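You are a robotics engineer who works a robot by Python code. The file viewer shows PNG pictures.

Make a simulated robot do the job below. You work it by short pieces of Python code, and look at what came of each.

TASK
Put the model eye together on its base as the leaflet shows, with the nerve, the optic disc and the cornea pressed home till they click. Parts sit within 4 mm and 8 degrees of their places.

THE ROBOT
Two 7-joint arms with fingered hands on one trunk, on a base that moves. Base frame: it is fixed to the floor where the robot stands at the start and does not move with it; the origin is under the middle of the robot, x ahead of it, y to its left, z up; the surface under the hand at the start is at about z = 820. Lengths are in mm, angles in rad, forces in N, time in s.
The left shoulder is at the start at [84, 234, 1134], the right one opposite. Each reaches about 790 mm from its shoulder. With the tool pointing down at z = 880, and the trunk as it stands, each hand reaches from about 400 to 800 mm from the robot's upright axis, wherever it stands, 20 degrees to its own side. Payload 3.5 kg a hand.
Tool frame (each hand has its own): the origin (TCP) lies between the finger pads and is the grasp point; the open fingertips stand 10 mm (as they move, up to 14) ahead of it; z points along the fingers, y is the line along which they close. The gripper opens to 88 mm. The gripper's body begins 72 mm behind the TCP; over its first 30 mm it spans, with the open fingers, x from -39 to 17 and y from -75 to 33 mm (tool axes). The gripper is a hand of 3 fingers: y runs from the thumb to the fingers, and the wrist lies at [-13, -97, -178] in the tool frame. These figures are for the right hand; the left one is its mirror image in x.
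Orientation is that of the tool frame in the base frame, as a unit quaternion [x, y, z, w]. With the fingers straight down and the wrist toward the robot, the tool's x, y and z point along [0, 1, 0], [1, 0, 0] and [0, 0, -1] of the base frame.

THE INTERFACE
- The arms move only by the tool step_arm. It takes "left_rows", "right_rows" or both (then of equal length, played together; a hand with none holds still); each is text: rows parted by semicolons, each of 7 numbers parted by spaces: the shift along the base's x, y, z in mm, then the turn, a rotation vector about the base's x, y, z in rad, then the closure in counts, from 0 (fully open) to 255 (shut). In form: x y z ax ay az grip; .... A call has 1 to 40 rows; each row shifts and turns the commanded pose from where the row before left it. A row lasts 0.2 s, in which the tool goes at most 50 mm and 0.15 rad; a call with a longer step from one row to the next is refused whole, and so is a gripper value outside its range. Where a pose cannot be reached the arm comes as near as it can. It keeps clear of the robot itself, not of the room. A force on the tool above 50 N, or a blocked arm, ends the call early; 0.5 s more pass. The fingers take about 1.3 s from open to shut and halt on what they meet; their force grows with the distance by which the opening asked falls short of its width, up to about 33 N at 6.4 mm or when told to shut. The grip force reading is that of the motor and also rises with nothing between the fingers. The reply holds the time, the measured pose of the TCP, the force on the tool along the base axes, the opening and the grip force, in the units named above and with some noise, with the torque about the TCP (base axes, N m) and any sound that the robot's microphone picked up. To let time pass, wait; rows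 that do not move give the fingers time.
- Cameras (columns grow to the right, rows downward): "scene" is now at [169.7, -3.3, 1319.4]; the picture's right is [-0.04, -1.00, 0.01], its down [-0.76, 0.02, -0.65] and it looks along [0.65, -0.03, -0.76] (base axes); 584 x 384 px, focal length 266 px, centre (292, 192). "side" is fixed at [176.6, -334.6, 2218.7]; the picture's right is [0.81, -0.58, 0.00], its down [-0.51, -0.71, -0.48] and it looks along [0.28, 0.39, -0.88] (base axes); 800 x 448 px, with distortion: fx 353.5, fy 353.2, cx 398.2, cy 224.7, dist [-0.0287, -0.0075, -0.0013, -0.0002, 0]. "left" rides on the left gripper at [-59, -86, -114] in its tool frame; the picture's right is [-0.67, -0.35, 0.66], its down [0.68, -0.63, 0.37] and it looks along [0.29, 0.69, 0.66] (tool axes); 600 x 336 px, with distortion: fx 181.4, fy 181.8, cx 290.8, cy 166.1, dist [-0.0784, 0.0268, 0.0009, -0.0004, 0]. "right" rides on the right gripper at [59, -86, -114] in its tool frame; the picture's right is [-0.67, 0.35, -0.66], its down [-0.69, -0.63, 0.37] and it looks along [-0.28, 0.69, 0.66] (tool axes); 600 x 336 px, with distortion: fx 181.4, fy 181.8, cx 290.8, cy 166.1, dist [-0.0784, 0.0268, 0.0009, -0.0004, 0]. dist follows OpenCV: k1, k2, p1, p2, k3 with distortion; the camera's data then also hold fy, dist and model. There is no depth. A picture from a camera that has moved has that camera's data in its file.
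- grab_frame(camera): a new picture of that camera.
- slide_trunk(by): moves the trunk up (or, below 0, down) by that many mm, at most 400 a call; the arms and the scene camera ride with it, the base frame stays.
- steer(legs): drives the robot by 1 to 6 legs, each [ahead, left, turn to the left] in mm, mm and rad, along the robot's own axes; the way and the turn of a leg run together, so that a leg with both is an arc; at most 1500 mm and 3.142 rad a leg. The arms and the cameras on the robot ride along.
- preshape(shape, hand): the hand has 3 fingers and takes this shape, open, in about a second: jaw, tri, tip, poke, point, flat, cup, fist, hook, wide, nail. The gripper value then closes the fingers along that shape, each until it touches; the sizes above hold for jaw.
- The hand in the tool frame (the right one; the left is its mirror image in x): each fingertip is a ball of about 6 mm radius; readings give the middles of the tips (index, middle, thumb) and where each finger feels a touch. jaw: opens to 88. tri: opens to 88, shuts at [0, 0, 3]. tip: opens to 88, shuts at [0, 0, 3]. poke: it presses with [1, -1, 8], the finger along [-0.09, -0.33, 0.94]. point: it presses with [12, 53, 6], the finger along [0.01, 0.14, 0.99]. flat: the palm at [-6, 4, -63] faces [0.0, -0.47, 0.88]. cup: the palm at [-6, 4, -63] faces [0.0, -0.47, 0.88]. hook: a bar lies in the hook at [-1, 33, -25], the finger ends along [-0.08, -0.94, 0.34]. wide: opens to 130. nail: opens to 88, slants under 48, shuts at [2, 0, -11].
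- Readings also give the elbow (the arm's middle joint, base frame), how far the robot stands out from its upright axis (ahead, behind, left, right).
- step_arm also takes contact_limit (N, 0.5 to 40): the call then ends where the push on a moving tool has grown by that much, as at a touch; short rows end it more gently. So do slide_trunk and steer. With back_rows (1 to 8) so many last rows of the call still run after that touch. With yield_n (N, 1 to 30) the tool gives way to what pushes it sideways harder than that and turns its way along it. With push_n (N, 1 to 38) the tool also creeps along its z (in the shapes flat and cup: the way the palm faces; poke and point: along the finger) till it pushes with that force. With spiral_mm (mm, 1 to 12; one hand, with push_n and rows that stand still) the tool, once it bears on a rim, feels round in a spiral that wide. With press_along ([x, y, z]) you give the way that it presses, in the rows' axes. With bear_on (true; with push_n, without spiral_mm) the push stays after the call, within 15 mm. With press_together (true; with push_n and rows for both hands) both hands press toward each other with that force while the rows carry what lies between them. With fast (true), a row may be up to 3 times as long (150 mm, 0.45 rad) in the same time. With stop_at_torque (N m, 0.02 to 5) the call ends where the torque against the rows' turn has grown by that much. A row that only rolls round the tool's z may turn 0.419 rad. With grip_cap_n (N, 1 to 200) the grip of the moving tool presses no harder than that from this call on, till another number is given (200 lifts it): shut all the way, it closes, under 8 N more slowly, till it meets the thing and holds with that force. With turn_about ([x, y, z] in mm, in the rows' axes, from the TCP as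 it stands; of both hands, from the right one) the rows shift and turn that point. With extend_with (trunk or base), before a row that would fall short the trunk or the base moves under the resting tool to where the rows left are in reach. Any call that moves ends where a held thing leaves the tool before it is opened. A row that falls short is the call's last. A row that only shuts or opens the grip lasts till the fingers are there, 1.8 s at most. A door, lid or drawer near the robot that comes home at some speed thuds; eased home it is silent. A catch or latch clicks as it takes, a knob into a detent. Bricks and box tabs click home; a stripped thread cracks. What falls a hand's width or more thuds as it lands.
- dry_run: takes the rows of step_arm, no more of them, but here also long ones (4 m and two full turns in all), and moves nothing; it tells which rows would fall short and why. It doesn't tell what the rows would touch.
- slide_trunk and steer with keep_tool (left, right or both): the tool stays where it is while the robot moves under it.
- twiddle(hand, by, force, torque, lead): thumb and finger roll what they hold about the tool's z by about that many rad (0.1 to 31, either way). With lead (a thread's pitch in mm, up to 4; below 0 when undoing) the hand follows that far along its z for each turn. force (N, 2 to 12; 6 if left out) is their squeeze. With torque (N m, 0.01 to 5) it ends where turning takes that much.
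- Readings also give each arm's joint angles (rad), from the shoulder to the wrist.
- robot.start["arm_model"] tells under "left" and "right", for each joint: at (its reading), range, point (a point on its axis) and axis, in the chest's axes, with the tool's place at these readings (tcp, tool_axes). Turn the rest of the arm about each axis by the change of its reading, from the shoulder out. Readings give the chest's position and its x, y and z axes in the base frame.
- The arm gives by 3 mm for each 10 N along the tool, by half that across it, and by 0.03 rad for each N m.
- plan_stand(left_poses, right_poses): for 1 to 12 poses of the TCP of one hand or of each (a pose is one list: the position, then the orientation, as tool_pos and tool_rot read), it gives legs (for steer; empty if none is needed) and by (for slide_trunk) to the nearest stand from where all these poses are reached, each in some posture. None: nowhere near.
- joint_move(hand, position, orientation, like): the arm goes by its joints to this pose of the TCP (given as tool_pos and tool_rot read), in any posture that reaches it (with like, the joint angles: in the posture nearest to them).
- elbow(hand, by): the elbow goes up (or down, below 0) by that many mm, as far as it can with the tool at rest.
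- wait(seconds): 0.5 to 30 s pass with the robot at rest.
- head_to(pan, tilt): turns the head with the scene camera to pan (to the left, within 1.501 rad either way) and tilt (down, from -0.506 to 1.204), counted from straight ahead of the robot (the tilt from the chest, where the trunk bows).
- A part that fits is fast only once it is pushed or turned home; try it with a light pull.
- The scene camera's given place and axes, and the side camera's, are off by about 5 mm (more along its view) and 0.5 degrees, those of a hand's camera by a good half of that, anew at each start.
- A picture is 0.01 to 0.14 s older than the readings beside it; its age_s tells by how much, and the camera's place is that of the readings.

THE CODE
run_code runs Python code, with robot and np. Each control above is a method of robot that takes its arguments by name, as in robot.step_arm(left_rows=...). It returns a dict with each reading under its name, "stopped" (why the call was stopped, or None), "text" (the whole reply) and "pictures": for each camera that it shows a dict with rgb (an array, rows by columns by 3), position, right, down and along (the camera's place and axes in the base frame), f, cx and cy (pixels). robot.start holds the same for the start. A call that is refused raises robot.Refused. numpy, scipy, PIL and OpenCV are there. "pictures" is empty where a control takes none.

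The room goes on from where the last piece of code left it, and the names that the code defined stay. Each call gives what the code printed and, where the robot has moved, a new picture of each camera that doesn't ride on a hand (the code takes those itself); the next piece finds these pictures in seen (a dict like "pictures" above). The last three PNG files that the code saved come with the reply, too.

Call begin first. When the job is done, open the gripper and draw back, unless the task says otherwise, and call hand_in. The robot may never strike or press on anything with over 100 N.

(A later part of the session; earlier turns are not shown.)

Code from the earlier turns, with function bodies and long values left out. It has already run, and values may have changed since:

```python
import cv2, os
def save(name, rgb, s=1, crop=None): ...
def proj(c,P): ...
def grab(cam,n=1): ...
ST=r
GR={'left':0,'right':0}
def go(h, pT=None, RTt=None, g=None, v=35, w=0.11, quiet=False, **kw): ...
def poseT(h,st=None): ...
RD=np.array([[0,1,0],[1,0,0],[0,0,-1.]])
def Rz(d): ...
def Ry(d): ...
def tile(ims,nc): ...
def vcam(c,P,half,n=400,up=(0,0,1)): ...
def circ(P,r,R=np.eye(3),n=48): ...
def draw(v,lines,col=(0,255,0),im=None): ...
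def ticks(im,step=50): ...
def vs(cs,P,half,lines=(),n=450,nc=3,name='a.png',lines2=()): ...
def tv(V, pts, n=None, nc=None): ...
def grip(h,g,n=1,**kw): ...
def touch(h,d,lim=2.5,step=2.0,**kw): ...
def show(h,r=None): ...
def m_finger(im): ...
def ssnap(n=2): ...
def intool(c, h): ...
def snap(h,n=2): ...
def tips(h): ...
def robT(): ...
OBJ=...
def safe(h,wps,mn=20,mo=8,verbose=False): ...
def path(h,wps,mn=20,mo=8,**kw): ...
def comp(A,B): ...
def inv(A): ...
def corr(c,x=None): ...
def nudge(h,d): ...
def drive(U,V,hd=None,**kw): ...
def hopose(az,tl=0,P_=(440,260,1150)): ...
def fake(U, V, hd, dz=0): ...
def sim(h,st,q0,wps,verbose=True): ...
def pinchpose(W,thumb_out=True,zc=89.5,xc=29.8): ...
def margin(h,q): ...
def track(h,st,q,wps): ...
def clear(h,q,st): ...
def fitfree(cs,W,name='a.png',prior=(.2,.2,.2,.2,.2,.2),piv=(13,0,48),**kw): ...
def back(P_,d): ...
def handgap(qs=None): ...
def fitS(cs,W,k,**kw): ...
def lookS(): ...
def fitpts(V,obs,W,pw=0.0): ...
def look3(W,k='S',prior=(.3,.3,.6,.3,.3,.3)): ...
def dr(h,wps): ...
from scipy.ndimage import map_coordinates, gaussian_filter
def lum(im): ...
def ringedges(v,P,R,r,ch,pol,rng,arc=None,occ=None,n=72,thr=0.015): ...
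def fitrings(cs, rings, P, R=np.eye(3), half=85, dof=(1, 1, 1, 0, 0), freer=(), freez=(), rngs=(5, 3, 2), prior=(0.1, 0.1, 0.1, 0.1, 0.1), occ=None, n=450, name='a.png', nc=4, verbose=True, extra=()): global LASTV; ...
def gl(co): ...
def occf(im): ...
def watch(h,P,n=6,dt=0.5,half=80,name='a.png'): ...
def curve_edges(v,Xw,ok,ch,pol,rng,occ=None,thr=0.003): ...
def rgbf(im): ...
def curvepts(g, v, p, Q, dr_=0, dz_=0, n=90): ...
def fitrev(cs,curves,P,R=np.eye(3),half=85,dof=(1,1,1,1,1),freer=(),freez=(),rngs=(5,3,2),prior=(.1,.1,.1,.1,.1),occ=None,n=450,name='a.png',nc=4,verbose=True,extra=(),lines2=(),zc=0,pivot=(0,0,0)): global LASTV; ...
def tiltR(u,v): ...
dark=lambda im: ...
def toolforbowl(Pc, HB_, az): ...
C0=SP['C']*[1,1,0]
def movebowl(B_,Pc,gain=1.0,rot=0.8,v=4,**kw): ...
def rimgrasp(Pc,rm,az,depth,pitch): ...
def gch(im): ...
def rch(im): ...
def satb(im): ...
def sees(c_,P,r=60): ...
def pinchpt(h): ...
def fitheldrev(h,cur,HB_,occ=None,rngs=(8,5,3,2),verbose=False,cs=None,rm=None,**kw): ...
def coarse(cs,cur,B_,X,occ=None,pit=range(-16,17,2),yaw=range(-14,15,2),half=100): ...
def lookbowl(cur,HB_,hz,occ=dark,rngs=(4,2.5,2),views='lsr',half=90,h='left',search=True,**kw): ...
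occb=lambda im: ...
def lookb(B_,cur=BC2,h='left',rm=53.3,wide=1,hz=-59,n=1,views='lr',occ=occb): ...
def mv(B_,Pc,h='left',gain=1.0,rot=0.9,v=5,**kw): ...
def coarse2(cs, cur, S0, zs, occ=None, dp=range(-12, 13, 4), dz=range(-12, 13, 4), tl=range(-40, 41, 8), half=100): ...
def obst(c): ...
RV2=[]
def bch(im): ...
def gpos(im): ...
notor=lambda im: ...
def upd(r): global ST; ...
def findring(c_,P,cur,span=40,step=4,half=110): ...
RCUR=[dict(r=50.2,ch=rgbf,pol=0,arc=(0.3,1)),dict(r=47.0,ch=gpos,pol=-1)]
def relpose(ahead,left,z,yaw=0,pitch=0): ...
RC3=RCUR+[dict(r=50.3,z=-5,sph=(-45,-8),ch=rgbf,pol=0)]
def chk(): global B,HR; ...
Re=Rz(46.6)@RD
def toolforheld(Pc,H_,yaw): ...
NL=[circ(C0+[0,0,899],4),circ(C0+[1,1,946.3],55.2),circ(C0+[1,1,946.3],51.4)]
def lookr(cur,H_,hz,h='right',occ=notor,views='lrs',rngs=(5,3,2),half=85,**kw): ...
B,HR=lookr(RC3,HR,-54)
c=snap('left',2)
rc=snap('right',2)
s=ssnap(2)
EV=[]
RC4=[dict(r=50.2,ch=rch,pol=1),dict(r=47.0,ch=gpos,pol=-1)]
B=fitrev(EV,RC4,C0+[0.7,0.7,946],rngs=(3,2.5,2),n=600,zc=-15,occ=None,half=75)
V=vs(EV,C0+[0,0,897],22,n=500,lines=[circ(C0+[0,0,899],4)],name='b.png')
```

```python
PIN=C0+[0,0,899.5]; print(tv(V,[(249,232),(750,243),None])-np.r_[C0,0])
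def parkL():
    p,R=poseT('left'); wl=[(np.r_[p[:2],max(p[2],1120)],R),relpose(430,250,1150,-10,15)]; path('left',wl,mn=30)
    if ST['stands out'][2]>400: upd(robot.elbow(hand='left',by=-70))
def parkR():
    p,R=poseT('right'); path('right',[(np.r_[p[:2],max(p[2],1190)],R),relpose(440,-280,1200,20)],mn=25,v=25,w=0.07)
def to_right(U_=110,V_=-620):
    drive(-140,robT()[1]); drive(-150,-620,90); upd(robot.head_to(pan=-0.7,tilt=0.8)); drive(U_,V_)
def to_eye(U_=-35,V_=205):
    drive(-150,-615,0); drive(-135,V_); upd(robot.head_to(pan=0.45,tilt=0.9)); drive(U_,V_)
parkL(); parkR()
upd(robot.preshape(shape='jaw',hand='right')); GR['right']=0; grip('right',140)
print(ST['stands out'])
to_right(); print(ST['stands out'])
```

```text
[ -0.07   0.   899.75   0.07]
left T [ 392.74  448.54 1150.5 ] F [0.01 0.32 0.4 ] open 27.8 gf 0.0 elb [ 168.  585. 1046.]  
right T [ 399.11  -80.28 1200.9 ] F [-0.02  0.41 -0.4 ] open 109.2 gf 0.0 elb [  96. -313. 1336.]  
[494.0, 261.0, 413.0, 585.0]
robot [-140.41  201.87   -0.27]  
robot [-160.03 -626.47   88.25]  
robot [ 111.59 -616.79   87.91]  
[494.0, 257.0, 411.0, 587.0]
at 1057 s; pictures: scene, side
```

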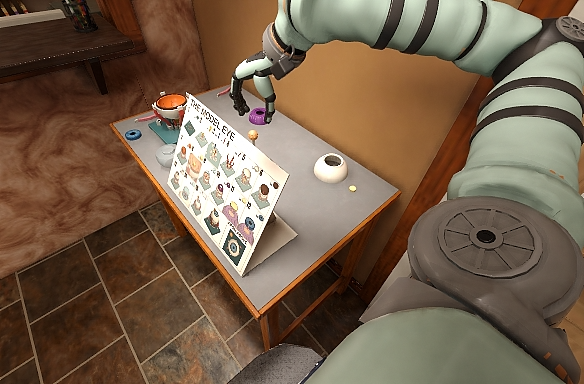

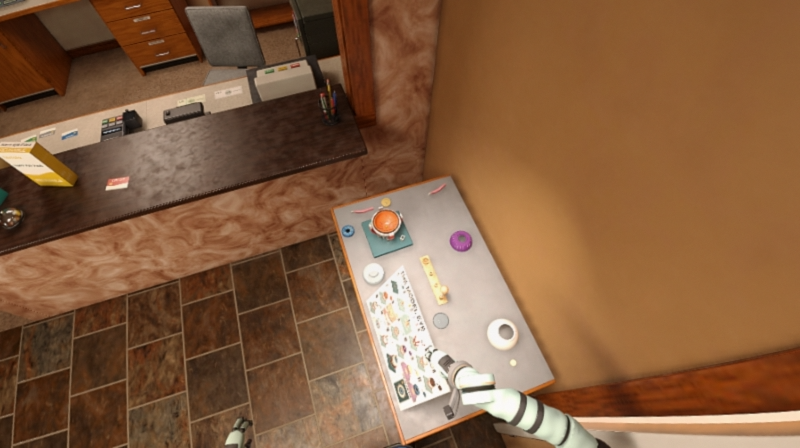

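```python
DV=[]
path('right',[(np.array([590,-220,1150.]),Rz(80)@RD)],mn=30)
for P,yaw,pt in [((700,-290,900),50,0),((690,-300,860),60,25),((740,-280,880),75,10),((640,-200,930),40,10),((590,-90,930),100,10)]:
    wp=[(np.array(P,float),Rz(yaw)@Ry(-pt)@RD)]
    if P[1]>-210: wp=[(poseT('right')[0]*[1,1,0]+[0,0,935],poseT('right')[1])]+wp
    if dr('right',wp) and safe('right',wp,25,15):
        path('right',wp,mn=25,mo=15,v=25); upd(robot.wait(seconds=0.5)); DV.append(snap('right',3))
V=vs(DV[:3]+RV2[:2],[722,-247,825],25,n=360,nc=5)
V2=vs(DV[:4],[728,-142,850],80,n=450,nc=4,name='b.png')
V3=vs(DV[3:]+RV2[1:3],[527,-15,825],45,n=450,nc=4,name='c.png')
```

```text
right T [ 586.51 -219.75 1147.6 ] F [1.37 0.3  0.3 ] open 39.0 gf 0.1 elb [ 629. -600. 1367.]  
every row is in reach
right T [ 701.89 -289.82  903.  ] F [-0.36  0.52  0.2 ] open 39.0 gf 0.0 elb [ 650. -565. 1299.]  
every row is in reach
right T [ 688.04 -300.88  859.6 ] F [0.16 0.15 0.6 ] open 39.0 gf 0.1 elb [ 654. -575. 1238.]  
every row is in reach
[ 740. -280.  880.] ik 0.001 {'door': (-20, 'wrist'), 'ftable': (26, 'finger')} elb [ 654. -581. 1261.] q [ 0.21  1.68 -1.08  1.53 -1.01 -0.18  2.95]
every row is in reach
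right T [ 639.54 -200.9   932.4 ] F [-0.28  0.96  1.2 ] open 39.0 gf 0.0 elb [ 644. -515. 1247.]  
every row is in reach
right T [588.71 -90.15 929.8 ] F [ 0.12 -0.07  0.  ] open 39.0 gf 0.1 elb [ 596. -417. 1294.]
at 1074 s; pictures: scene, side, a.png, b.png, c.png
```

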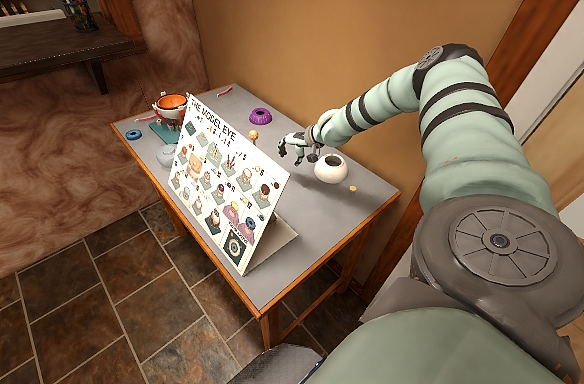

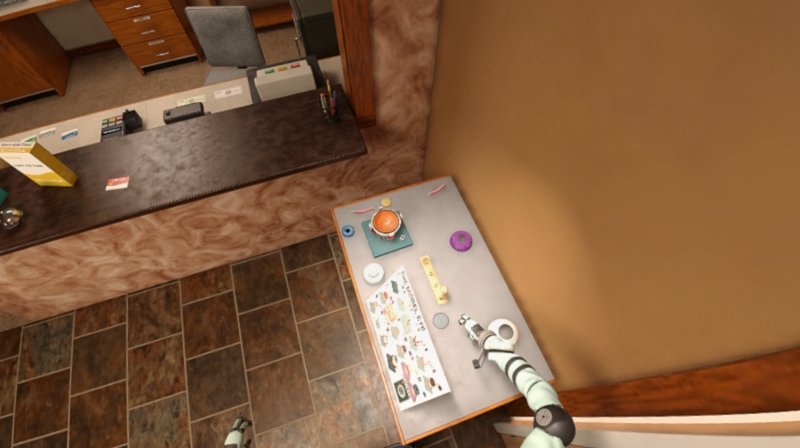

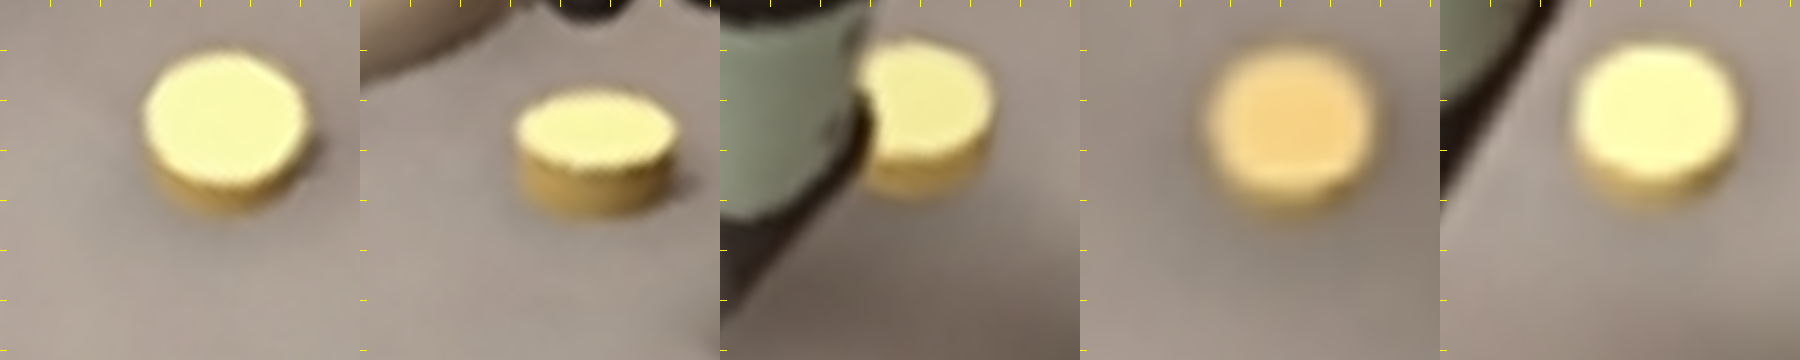

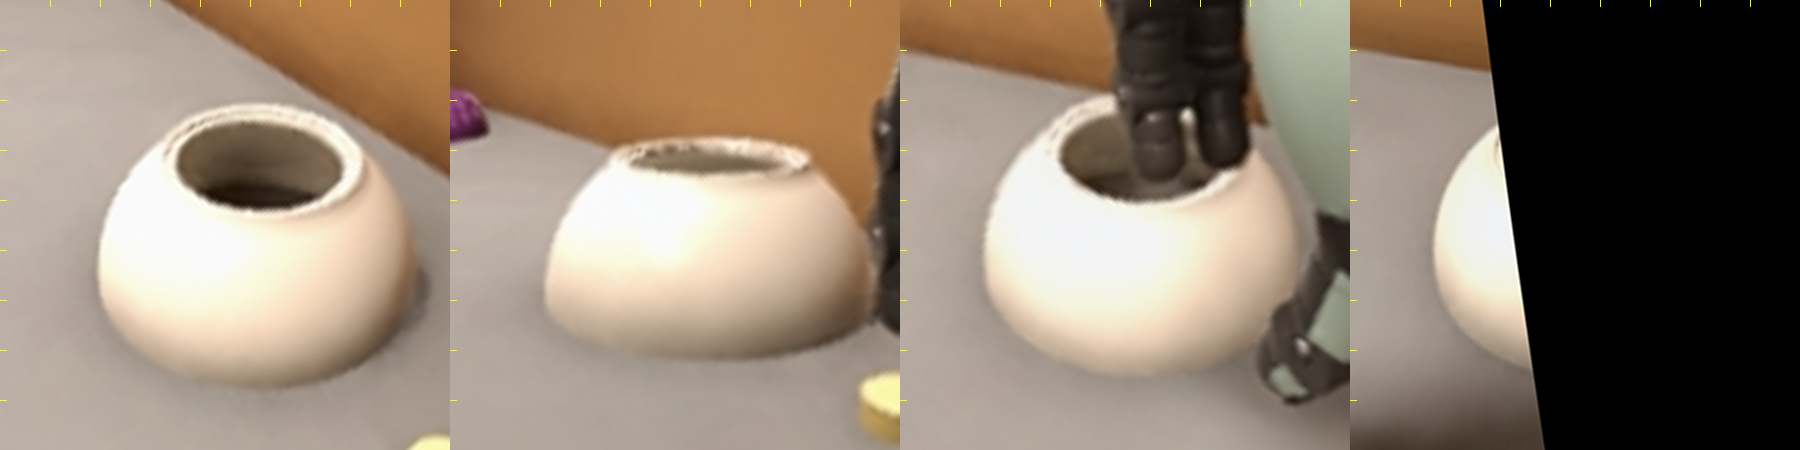

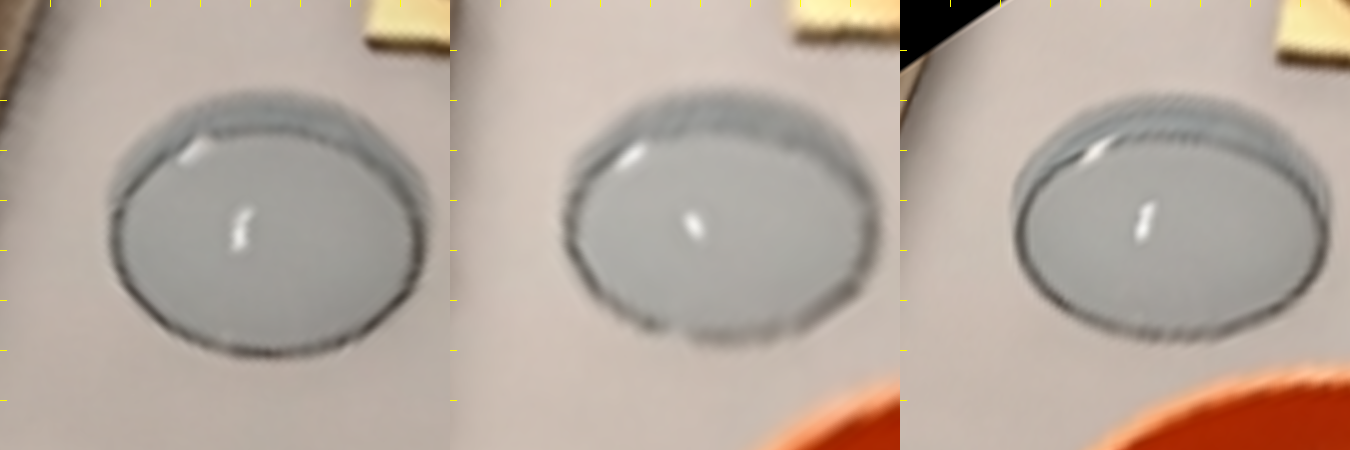

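```python
def ych(im): a=np.asarray(im,np.float32); return (a[...,0]+a[...,1]-2*a[...,2])/255.
DCUR=[dict(r=11,ch=gpos,pol=1),dict(r=11,z=-8,ch=ych,pol=1,arc=(0.3,1))]
Bd=fitrev(DV[:2]+RV2[:2],DCUR,[728,-245,828],dof=(1,1,1,0,0),freer=(0,1),freez=(1,),rngs=(4,3,2,1.5),half=22,n=400,zc=-4)
for c_ in DV[:2]+RV2[:2]: fitrev([c_],DCUR[:1],[728,-245,828],dof=(1,1,0,0,0),freer=(0,),rngs=(4,3,2,1.5),half=22,n=400,name=None)
DOCUR=[dict(r=29,ch=lum,pol=-1),dict(r=60,z=-55,ch=lum,pol=1,arc=(0.2,1)),dict(r=60,z=-55,sph=(-52,-12),ch=rgbf,pol=0)]
Bo=fitrev(DV[:3]+RV2[2:3],DOCUR,[733,-145,876],dof=(1,1,1,0,0),freer=(0,1,2),freez=(1,2),rngs=(7,5,3,2),half=80,n=450,zc=-25,name='b.png',occ=m_finger)
CCUR=[dict(r=30,ch=lum,pol=-1,arc=(0,1)),dict(r=30,ch=lum,pol=1,arc=(-1,-0.3))]
Bc_=fitrev(DV[3:]+RV2[1:3],[dict(r=31,ch=lum,pol=-1,arc=(0,1))],[532,-18,820],dof=(1,1,0,0,0),freer=(0,),rngs=(5,3,2),half=45,n=450,name='c.png',extra=[circ(np.array([0,0,z_]),31) for z_ in (0,8)])
```

```text
fit [ 731.21 -248.75  830.14] axis deg [0. 0.] r [np.float64(11.1), np.float64(10.3)] z [np.float64(0.0), np.float64(-8.7)] med px 0.15 n [126, 126, 76, 126]
fit [ 732.55 -247.76  828.  ] axis deg [0. 0.] r [np.float64(11.2)] z [np.float64(0.0)] med px 0.08 n [90]
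fit [ 734.6  -246.19  828.  ] axis deg [0. 0.] r [np.float64(11.4)] z [np.float64(0.0)] med px 0.15 n [90]
fit [ 730.3  -249.74  828.  ] axis deg [0. 0.] r [np.float64(11.0)] z [np.float64(0.0)] med px 0.08 n [90]
fit [ 732.84 -248.37  828.  ] axis deg [0. 0.] r [np.float64(11.2)] z [np.float64(0.0)] med px 0.07 n [90]
fit [ 741.07 -142.49  872.18] axis deg [0. 0.] r [np.float64(28.0), np.float64(59.2), np.float64(58.8)] z [np.float64(0.0), np.float64(-46.7), np.float64(-46.8)] med px 0.24 n [85, 95, 71, 79]
fit [535.87 -11.25 820.  ] axis deg [0. 0.] r [np.float64(31.6)] z [np.float64(0.0)] med px 0.35 n [45, 45, 45]
at 1074 s; pictures: a.png, b.png, c.png
```

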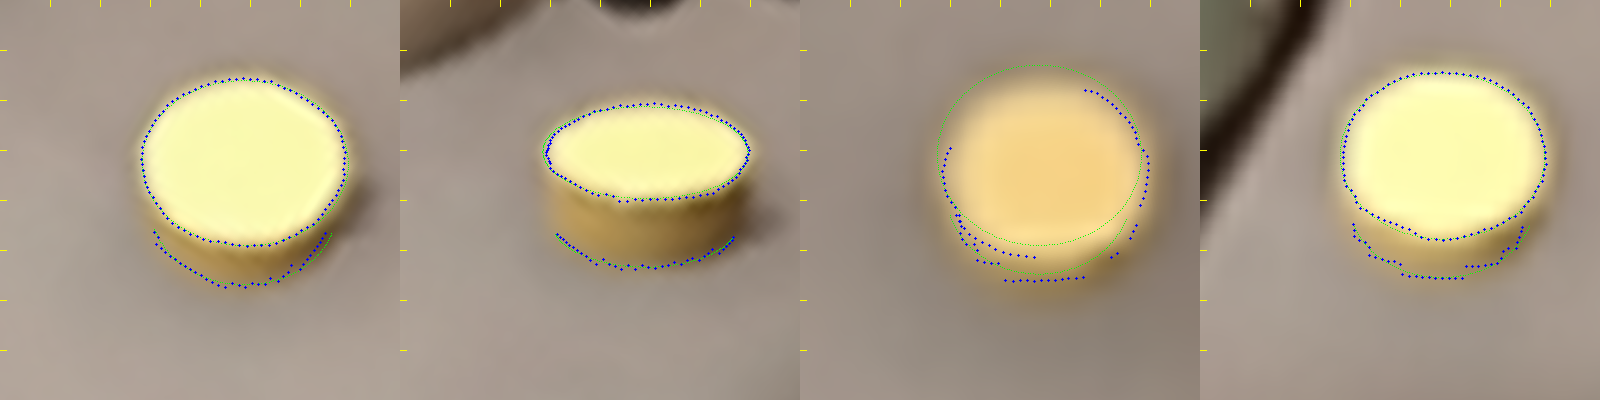

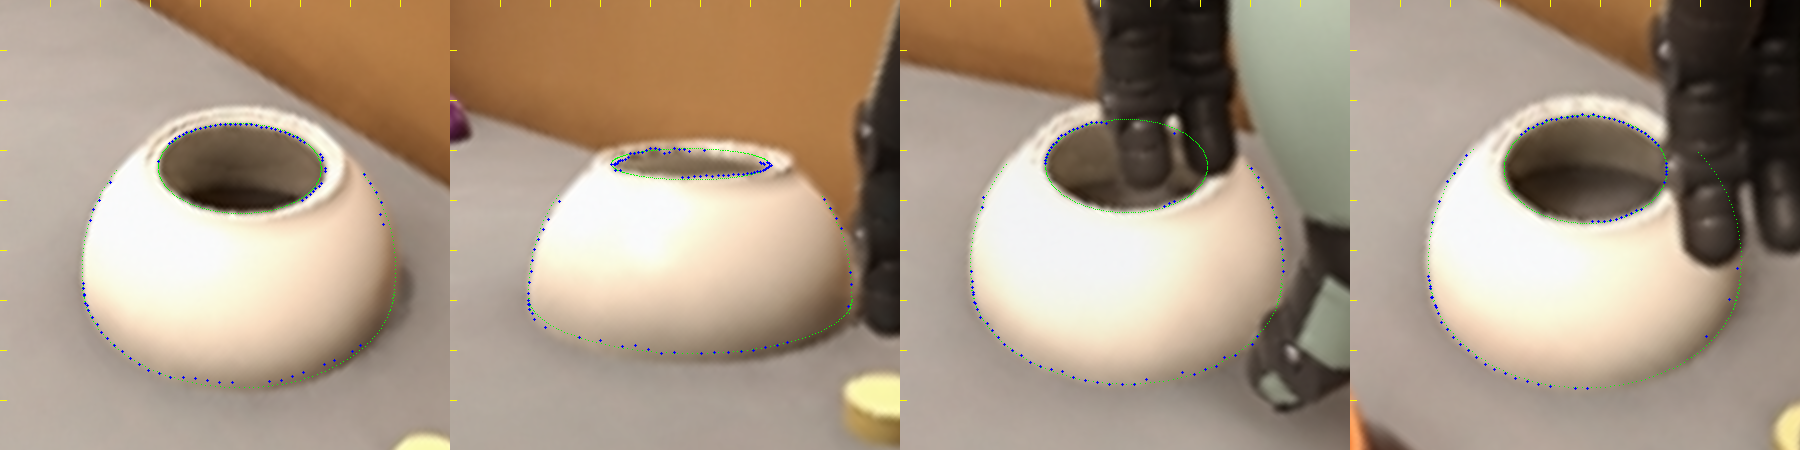

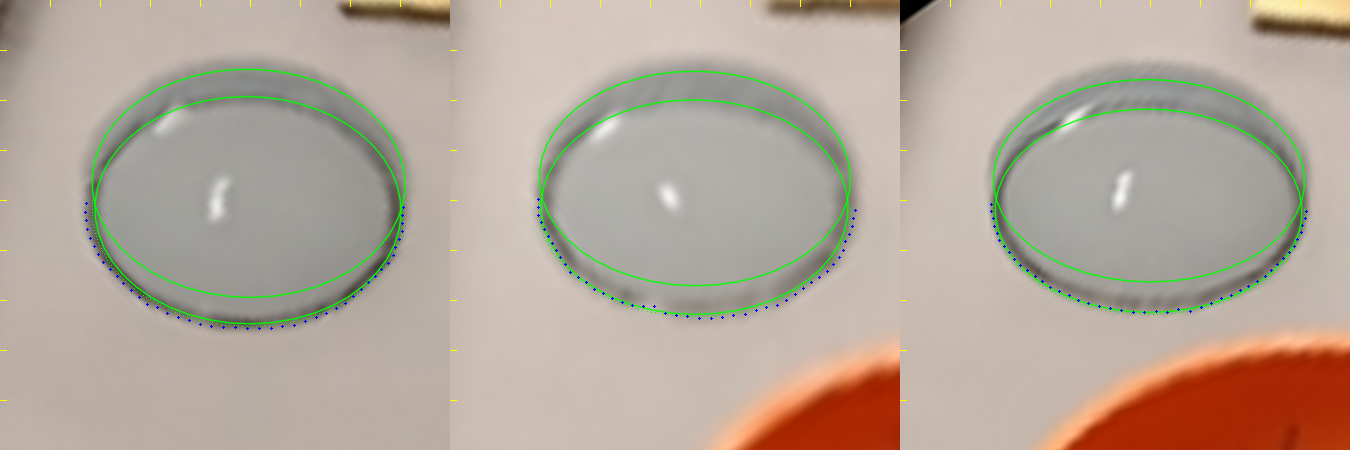

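```python
OBJ['dome']=[742,-142,61,876]
DISC=np.array([731.5,-248.5,829.]); R_=Rz(42)@RD
path('right',[(np.array([660,-220,935.]),Rz(50)@RD),(DISC*[1,1,0]+R_@[1.5,0,0]+[0,0,900],R_),(DISC*[1,1,0]+R_@[1.5,0,0]+[0,0,852],R_)],mn=20,mo=8,v=20)
upd(robot.wait(seconds=0.5)); rc=snap('right',3); s=ssnap(3)
Bd=fitrev([rc],DCUR[:1],DISC,dof=(1,1,0,0,0),freer=(0,),rngs=(4,3,2,1.5),half=45,n=600,occ=m_finger,lines2=[circ(t,6) for t in tips('right')]); print(ST['right_joint angles'],ST['right_fingertips'])
```

```text
right T [ 730.7  -248.19  848.4 ] F [ 0.23  0.28 -0.1 ] open 39.0 gf 0.0 elb [ 646. -527. 1235.]  
fit [ 733.   -249.56  829.  ] axis deg [0. 0.] r [np.float64(11.1)] z [np.float64(0.0)] med px 0.06 n [23]
[0.606, 1.529, -1.339, 1.491, 0.794, -0.654, 1.888] [[4.9, 26.0, 2.5], [-8.3, 24.9, 3.5], [0.3, -27.0, 1.8]]
at 1080 s; pictures: scene, side, a.png
```

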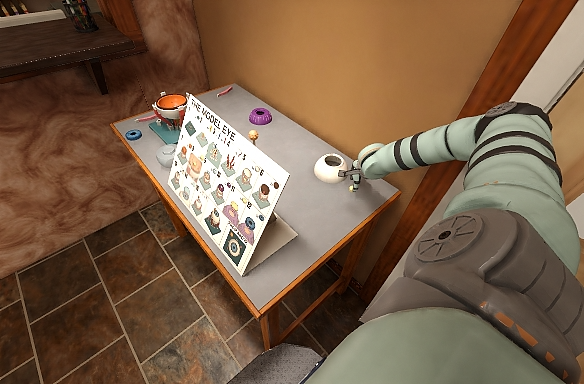

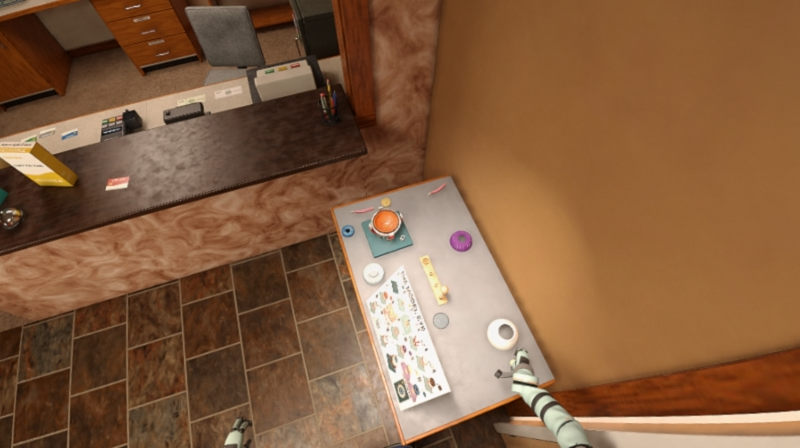

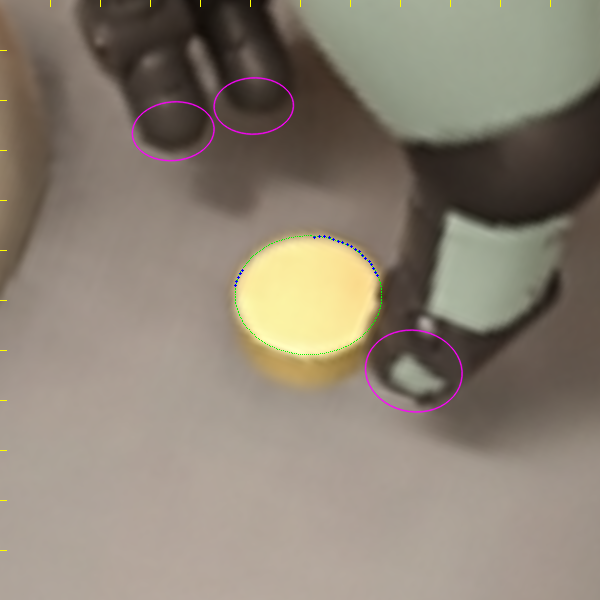

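```python
DISC=np.array([731.2,-249.2,829.])
G=(DISC*[1,1,0]+R_@[1.5,0,0]+[0,0,837],R_)
r=go('right',*G,v=4); e_=(G[0]-poseT('right')[0])*[1,1,0]
if np.linalg.norm(e_)>0.8: nudge('right',e_*0.7)
r=touch('right',[0,0,-12],lim=1.8,step=1.5); print(G[0]-poseT('right')[0])
grip('right',170,n=2,grip_cap_n=5); grip('right',225,n=5); show('right'); print(ST['right_fingertips'])
r=go('right',poseT('right')[0]+[0,0,10],None,v=3)
upd(robot.wait(seconds=1)); show('right'); print(ST['right_fingertips'])
rc=snap('right',3); s=ssnap(3)
V=vs([rc,s],poseT('right')[0],30,n=600,lines2=[circ(t,6) for t in tips('right')])
```

```text
right T [ 730.6  -247.49  839.6 ] F [ 0.41  0.02 -0.4 ] open 39.0 gf 0.0 elb [ 642. -522. 1225.]  
right T [ 730.92 -247.5   831.2 ] F [0.35 0.94 0.4 ] open 39.4 gf 0.1 elb [ 640. -519. 1219.] STOP stopped in row 8 (right hand): the force on the tool changed by as much as was asked; the commanded pose now lies on the row's line, as far along as t 
[-0.72 -0.58  5.8 ]
right T [ 730.94 -246.87  829.1 ] F [-0.42  0.71 -0.7 ] open 15.6 gf 3.8 elb [ 642. -517. 1220.]  ['left_mean force: [0.03, -0.02, -0.08]', 'right_mean force: [0.16, -0.02, 0.55]', 'right_touch: [[3.1, 9.6, 2.1], [-8.2, 9.8, 2.8], [-1.0, -11.2, 2.4]]']
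[[5.2, 13.2, 3.1], [-10.3, 12.9, 4.5], [0.4, -16.1, 1.9]]
right T [ 730.43 -247.96  840.1 ] F [-0.37 -0.52 -0.2 ] open 15.5 gf 3.8 elb [ 643. -521. 1227.]  ['right_touch: [[3.4, 8.3, 2.5], [-6.9, 10.5, 1.3], [-1.0, -10.6, 1.9]]']
right T [ 730.43 -247.96  839.9 ] F [ 0.54 -0.78  0.  ] open 15.5 gf 4.6 elb [ 643. -521. 1227.]  ['left_mean force: [-0.06, -0.16, -0.22]', 'right_mean force: [-0.09, 0.06, -0.01]', 'right_touch: [[3.3, 9.5, 2.8], [-7.5, 10.1, 1.8], [-1.3, -11.3, 2.3]]']
[[5.2, 13.2, 3.1], [-8.6, 13.3, 4.5], [0.4, -16.1, 1.9]]
at 1089 s; pictures: scene, side, a.png
```

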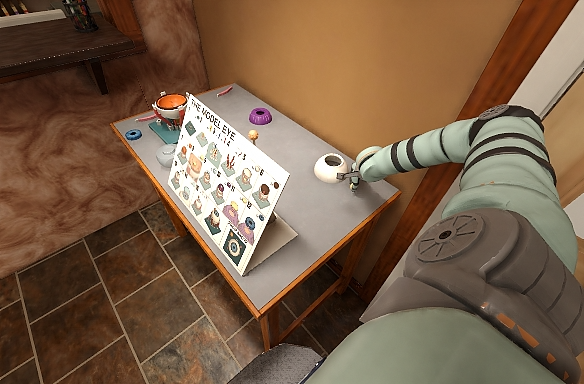

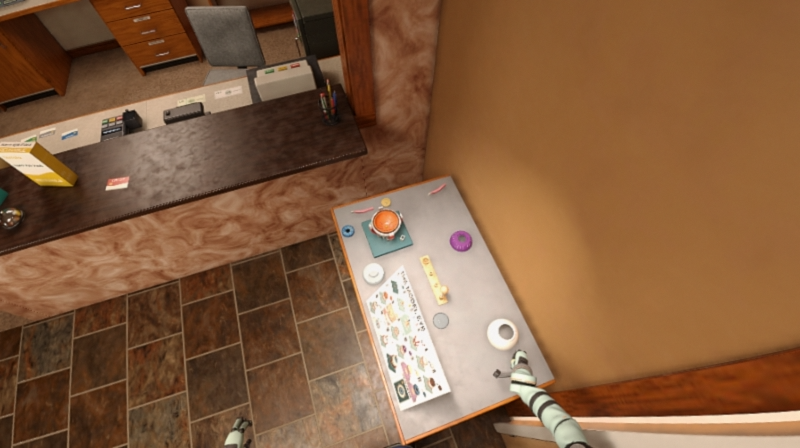

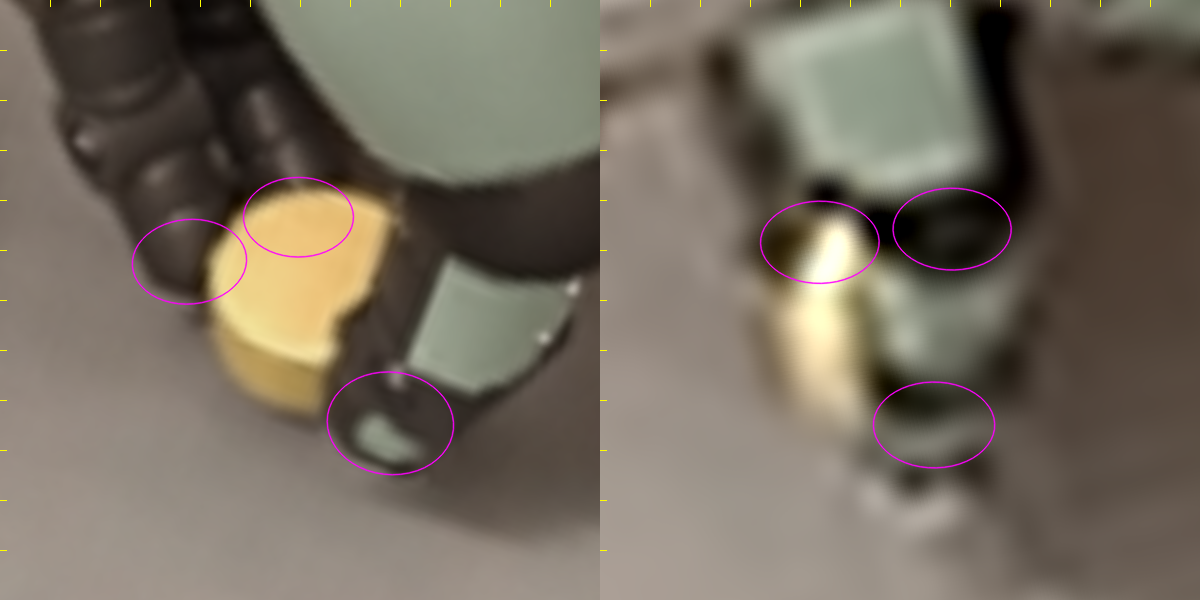

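```python
grip('right',240,n=2)
noty=lambda im: cv2.erode((lum(im)<0.3).astype(np.uint8),np.ones((9,9)))*0
DC2=[dict(r=11.1,ch=ych,pol=1,arc=(-1,0.0)),dict(r=11.1,ch=gpos,pol=1,arc=(0.1,1)),dict(r=10.6,z=-8.7,ch=ych,pol=1,arc=(0.2,1))]
def chkd(cs=None,dof=(1,1,1,1,1),**kw):
    global HD
    cs=cs or [snap('right',2)]; T=poseT('right')
    B_=fitrev(cs,DC2,*comp(T,HD),dof=dof,rngs=(3,2,1.5),half=24,n=500,zc=-4,prior=(.3,.3,.3,.15,.15),verbose=False,**kw); HD=comp(inv(T),B_)
    print('t',ST['time'],'tool',HD[0],HD[1][:,2],ST.get('right_touch'),ST['right_opening'],ST['right_finger_force']); return B_
HD=(np.array([-1.5,0,0.]),RD.T)
chkd()
p0=poseT('right')[0]
for i in range(2):
    go('right',p0+[-25,-15,5],None,v=30,quiet=True); go('right',p0,None,v=30,quiet=True); upd(robot.wait(seconds=4)); chkd()
```

```text
t 1089.4 tool [-3.3   1.8  -0.47] [ 0.03 -0.03 -1.  ] [[3.1, 9.3, 3.7], [-6.7, 9.6, 2.9], [-1.4, -10.7, 2.0]] 15.5 4.6
t 1095.1 tool [-2.53 -0.4  -3.52] [-0.   -0.05 -1.  ] [[4.1, 8.8, 2.1], [-6.0, 10.1, 1.8], [-1.6, -11.2, 1.0]] 15.1 5.3
t 1100.5 tool [-2.18 -0.73 -4.49] [ 0.02 -0.06 -1.  ] [[4.6, 9.4, 2.0], [-7.3, 9.3, 2.1], [-1.2, -10.4, 2.1]] 15.7 5.3
at 1101 s; pictures: scene, side, a.png
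```

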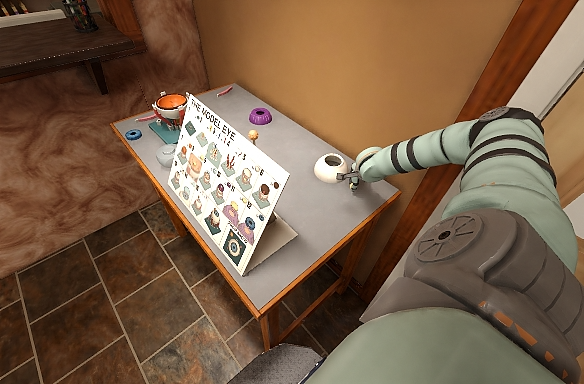

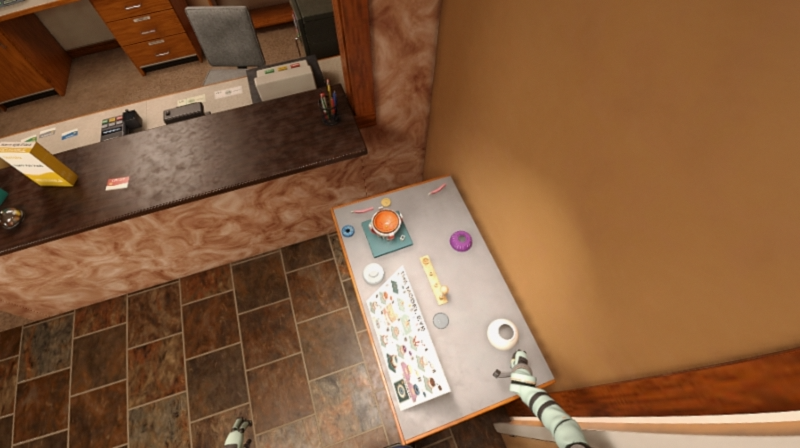

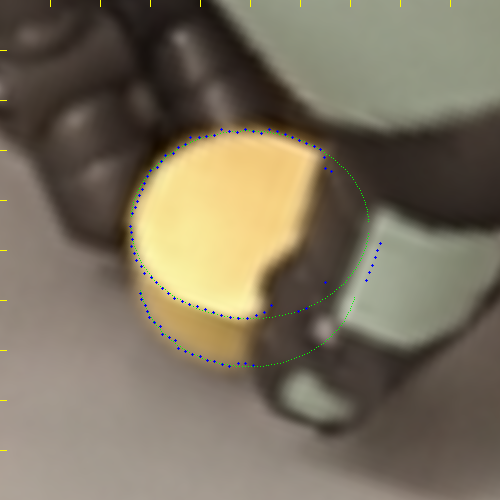

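```python
def pix(h='right',mask=None,box=None):
    im=grab(h,1)['rgb']; ci=intool(snap(h,1),h) if False else None
    c_=snap(h,1); u=proj(corr(c_),poseT(h)[0]); x0,y0=int(u[0])-25,int(u[1])-25
    if box: x0,y0=box
    a=np.asarray(c_['rgb'],float)[y0:y0+50,x0:x0+50]; m=(ych(a)>0.45)&(a[...,1]>0.72*a[...,0])
    yy,xx=np.nonzero(m); print('t',ST['time'],'px',round(xx.mean()+x0,2),round(yy.mean()+y0,2),'n',m.sum(),ST.get(h+'_touch'),ST[h+'_finger_force']); return (x0,y0)
BOX=pix()
p,R=poseT('right')
path('right',[(p+[-15,0,90],R),(np.array([600,-220,1150.]),Rz(75)@RD)],mn=20,v=25,w=0.08); parkR(); pix(box=BOX)
print(ST['stands out'])
t=ST.get('right_touch'); assert t and all(a is not None for a in t)
to_eye(); pix(box=BOX)
```

```text
t 1100.5 px 280.46 197.19 n 395 [[4.6, 9.4, 2.0], [-7.3, 9.3, 2.1], [-1.2, -10.4, 2.1]] 5.3
right T [ 601.07 -220.36 1149.5 ] F [ 1.21  0.15 -0.1 ] open 15.9 gf 5.5 elb [ 632. -604. 1371.]  ['right_touch: [[4.3, 9.1, 2.0], [-7.7, 10.1, 2.9], [-2.4, -10.5, 1.1]]']
right T [ 408.24 -186.42 1199.5 ] F [-0.13 -0.98  0.1 ] open 14.5 gf 2.8 elb [ 628. -497. 1336.]  ['right_touch: [[2.9, 9.2, 3.3], [-8.2, 10.7, 1.7], [-0.9, -10.0, 0.7]]']
t 1108.5 px 281.73 197.14 n 357 [[2.9, 9.2, 3.3], [-8.2, 10.7, 1.7], [-0.9, -10.0, 0.7]] 2.8
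[492.0, 257.0, 414.0, 585.0]
robot [-145.99 -617.86    0.19]  ['right_touch: [[3.4, 8.7, 1.8], [-7.4, 9.7, 2.6], [-0.6, -10.8, 1.1]]']
robot [-126.51  193.97   -1.02]  ['right_touch: [[2.6, 9.3, 1.5], [-8.2, 9.9, 1.4], [-1.0, -9.7, 1.5]]']
robot [-33.48 204.78  -1.02]  ['right_touch: [[2.3, 8.6, 1.9], [-7.4, 10.6, 2.8], [-1.7, -9.8, 1.7]]']
t 1122.4 px 282.47 197.45 n 374 [[2.3, 8.6, 1.9], [-7.4, 10.6, 2.8], [-1.7, -9.8, 1.7]] 4.3
at 1122 s; pictures: scene, side
```

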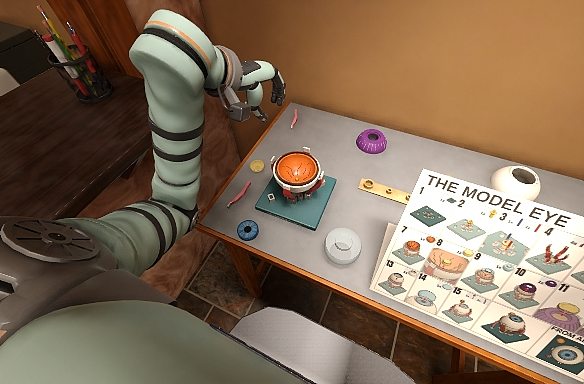

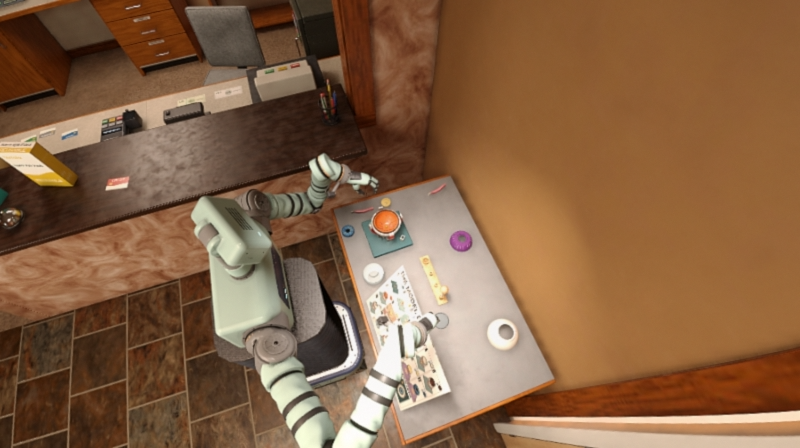

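```python
SKIP={'eye','nerve'}
wl=[(np.array([420,550,1120.]),Rz(-20)@Ry(-10)@RD),(np.array([440,550,1030.]),Rz(-25)@Ry(-3)@RD)]
if dr('left',wl): path('left',wl,mn=30)
wr=[(np.array([420,300,1190.]),Re),(C0+Re@[1.5,0,0]+[0,0,1060],Re),(C0+Re@[1.5,0,0]+[0,0,985],Re)]
dr('right',wr+[(C0+[0,0,903],Re)]); path('right',wr,mn=30,v=25,w=0.08); print(handgap(),ST['right_joint angles'])
upd(robot.wait(seconds=0.5))
c=snap('left',3); rc=snap('right',3); s=ssnap(3)
p,R=poseT('right')
th=np.radians(np.arange(0,181,5)); prof=np.array([[0,47*np.cos(t),47*np.sin(t)] for t in th])
# the retina's inner profile as it would lie round the hand when the disc is seated
prof=np.vstack([[[0,47,-42]],prof*[1,1,1]+[0,0,-36],[[0,-47,-42]]])
V=vs([c,rc,s],p+[0,0,10],75,n=600,lines=[prof@R.T+p],lines2=[circ(t,6) for t in tips('right')])
```

```text
every row is in reach
left T [ 440.58  551.64 1032.  ] F [0.02 0.63 0.5 ] open 27.8 gf 0.0 elb [ 148.  558. 1006.]  ['right_touch: [[3.1, 9.3, 2.2], [-7.8, 9.5, 2.1], [-1.2, -10.4, 0.1]]']
every row is in reach
right T [454.44 419.89 986.7 ] F [-0.34  0.11  0.4 ] open 14.5 gf 5.2 elb [ 284.   75. 1200.]  ['right_touch: [[2.9, 6.8, 2.6], [-9.2, 9.7, 2.1], [-2.5, -10.5, 0.5]]']
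(np.float64(77.37694007039741), 'finger', 'knuckle') [1.475, -0.023, -1.283, 0.995, 1.306, -1.07, 0.873]
at 1134 s; pictures: scene, side, a.png
```

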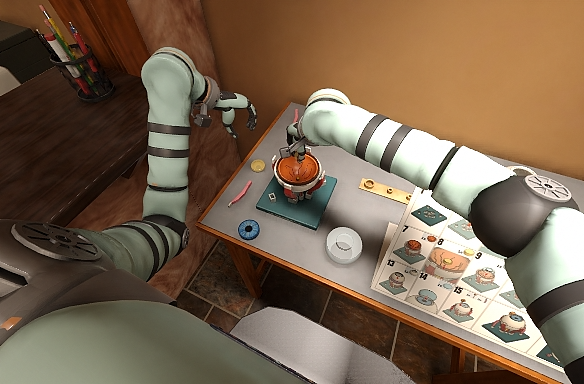

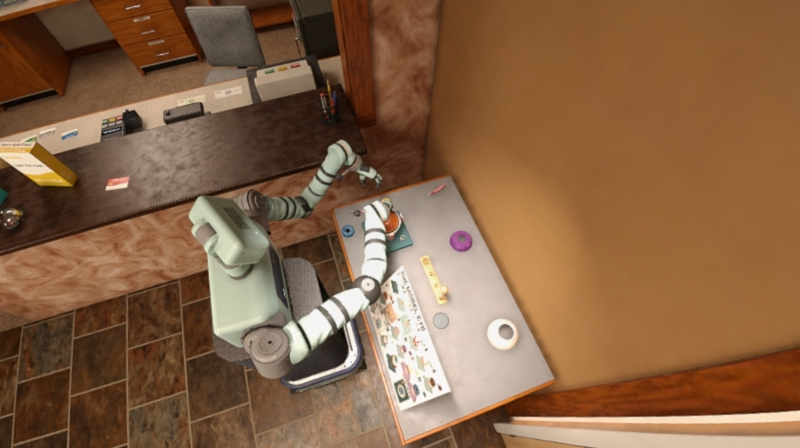

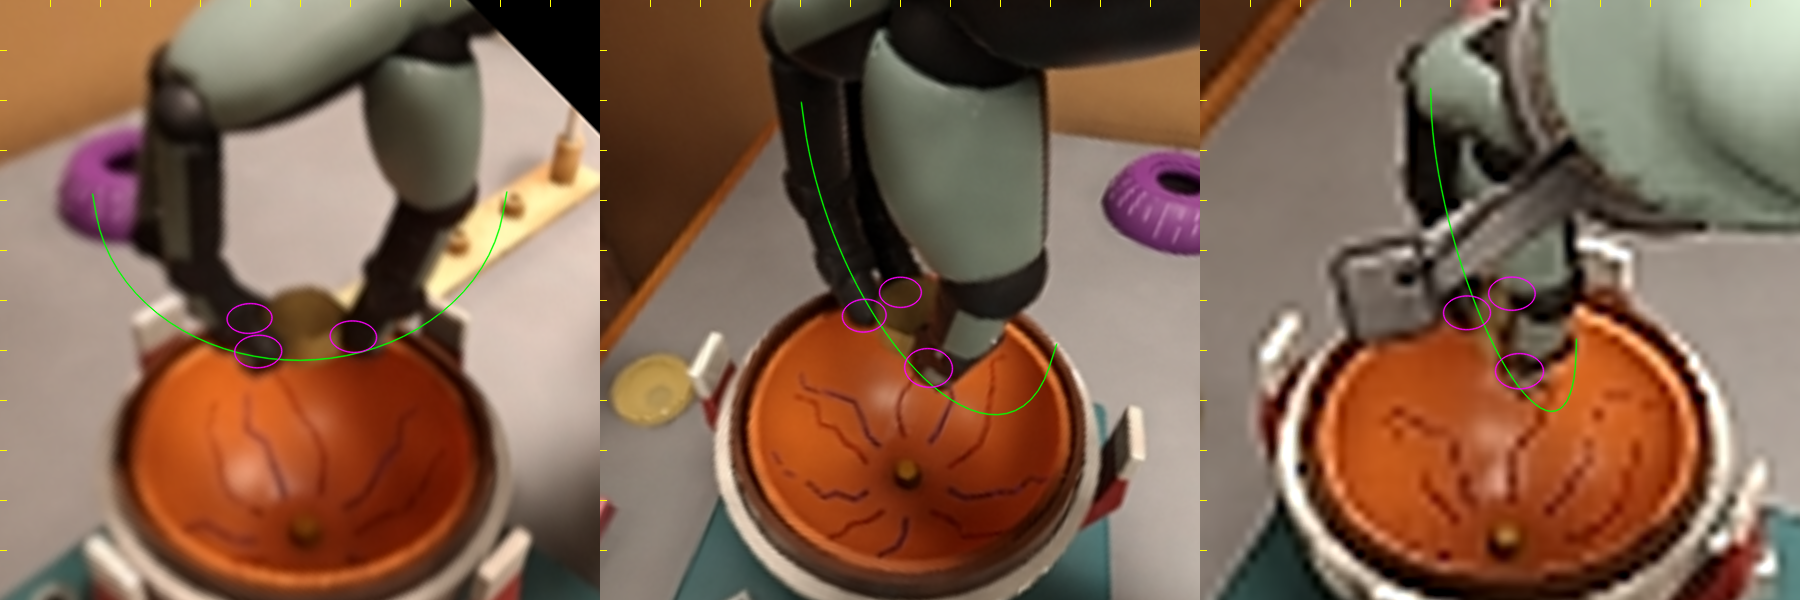

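```python
r=go('right',C0+Re@[1.5,0,0]+[0,0,926],Re,v=10,contact_limit=3)
upd(robot.wait(seconds=0.5))
c=snap('left',4); rc=snap('right',4); s=ssnap(4)
V=[vcam(corr(c_),C0+[0,0,912],30,600) for c_ in (c,rc,s)]
def gam(im,g=0.6): return np.clip((np.asarray(im,float)/255.)**g*255,0,255).astype(np.uint8)
p,R=poseT('right')
save('a.png',tile([ticks(draw(v,[circ(PIN,4),circ(C0+[0,0,p[2]],11.1),circ(C0+[0,0,p[2]-9],11.1)],im=gam(v['rgb']))) for v in V],3)); print(p-C0,ST.get('right_touch'))
```

```text
right T [455.44 417.89 925.3 ] F [-0.78 -0.54  0.4 ] open 16.0 gf 3.2 elb [ 274.   89. 1192.]  ['right_touch: [[2.5, 7.6, 2.1], [-7.8, 10.6, 3.3], [-1.1, -9.9, 1.2]]']
[ -0.08   0.13 925.2 ] [[3.3, 9.0, 2.4], [-8.1, 10.2, 3.6], [-0.6, -9.3, 1.0]]
at 1138 s; pictures: scene, side, a.png
```

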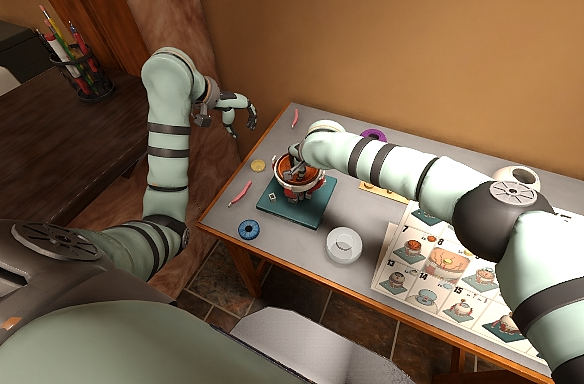

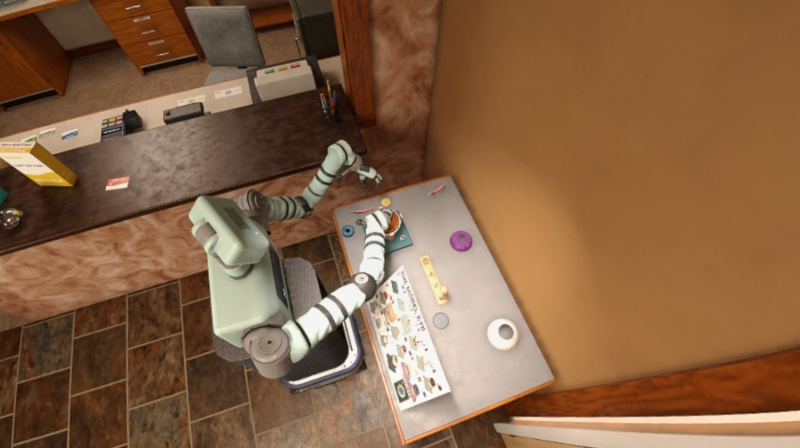

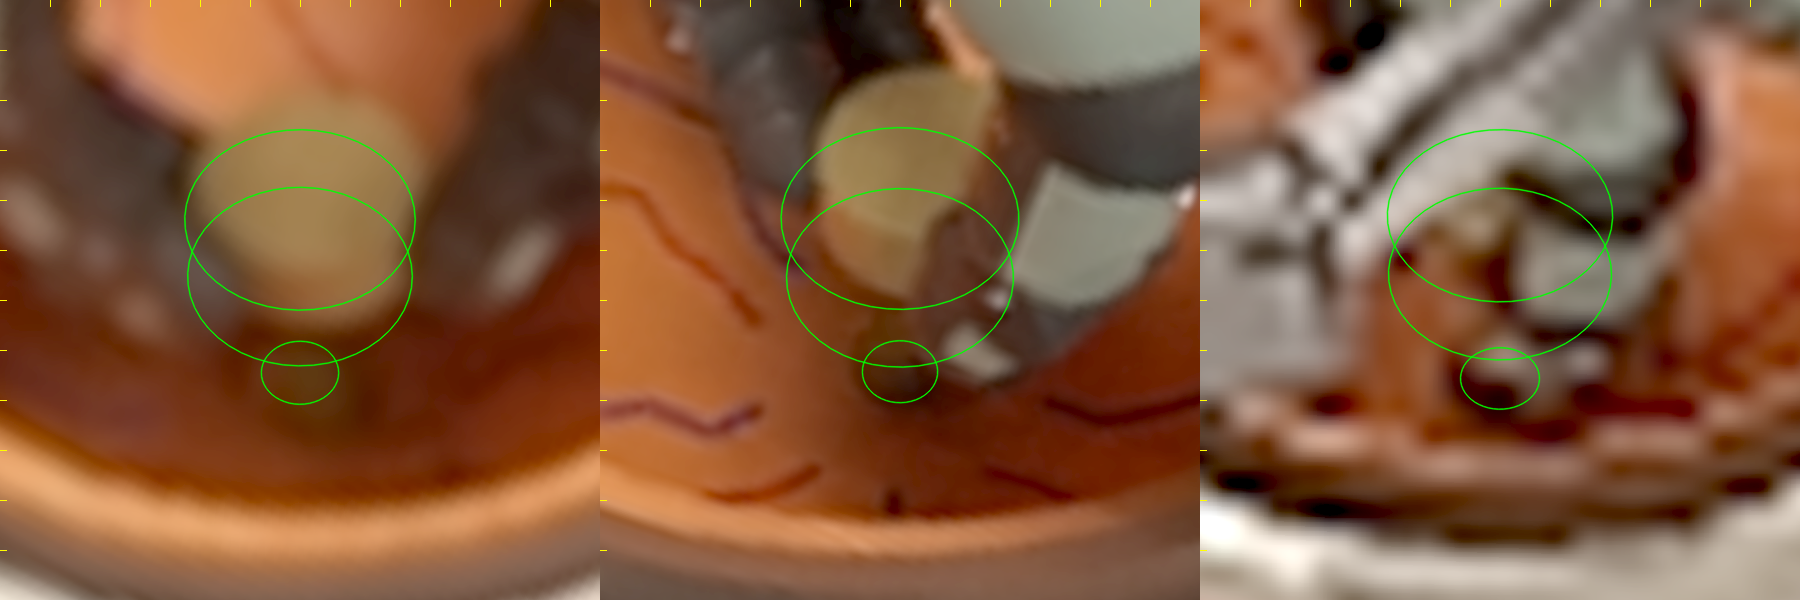

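```python
r=go('right',poseT('right')[0]+[-3.8,2.3,-2],None,v=1.5)
def lookdisc(zt=None):
    upd(robot.wait(seconds=0.5))
    c=snap('left',5); rc=snap('right',5)
    V=[vcam(corr(c_),C0+[0,0,912],26,520) for c_ in (c,rc)]
    def ratio(im):
        a=gaussian_filter(np.asarray(im,np.float32),(2,2,0)); q=(a[...,1]+2)/(a[...,0]+4); return np.repeat(np.clip((q-0.25)/0.55*255,0,255)[...,None],3,2).astype(np.uint8)
    p,R=poseT('right')
    save('a.png',tile([ticks(gam(v['rgb'])) for v in V]+[ticks(draw(v,[circ(PIN,4)],im=ratio(v['rgb']))) for v in V],2)); print(p-C0,ST.get('right_touch')); return V
V=lookdisc()
```

```text
right T [451.89 420.39 923.3 ] F [0.16 0.15 0.4 ] open 15.6 gf 3.6 elb [ 275.   90. 1191.]  ['right_touch: [[3.4, 7.4, 2.0], [-8.3, 9.8, 2.8], [-2.1, -9.3, 2.1]]']
[ -3.56   2.75 923.4 ] [[3.4, 7.9, 2.5], [-8.2, 9.8, 3.0], [-1.6, -8.4, 1.3]]
at 1139 s; pictures: scene, side, a.png
```

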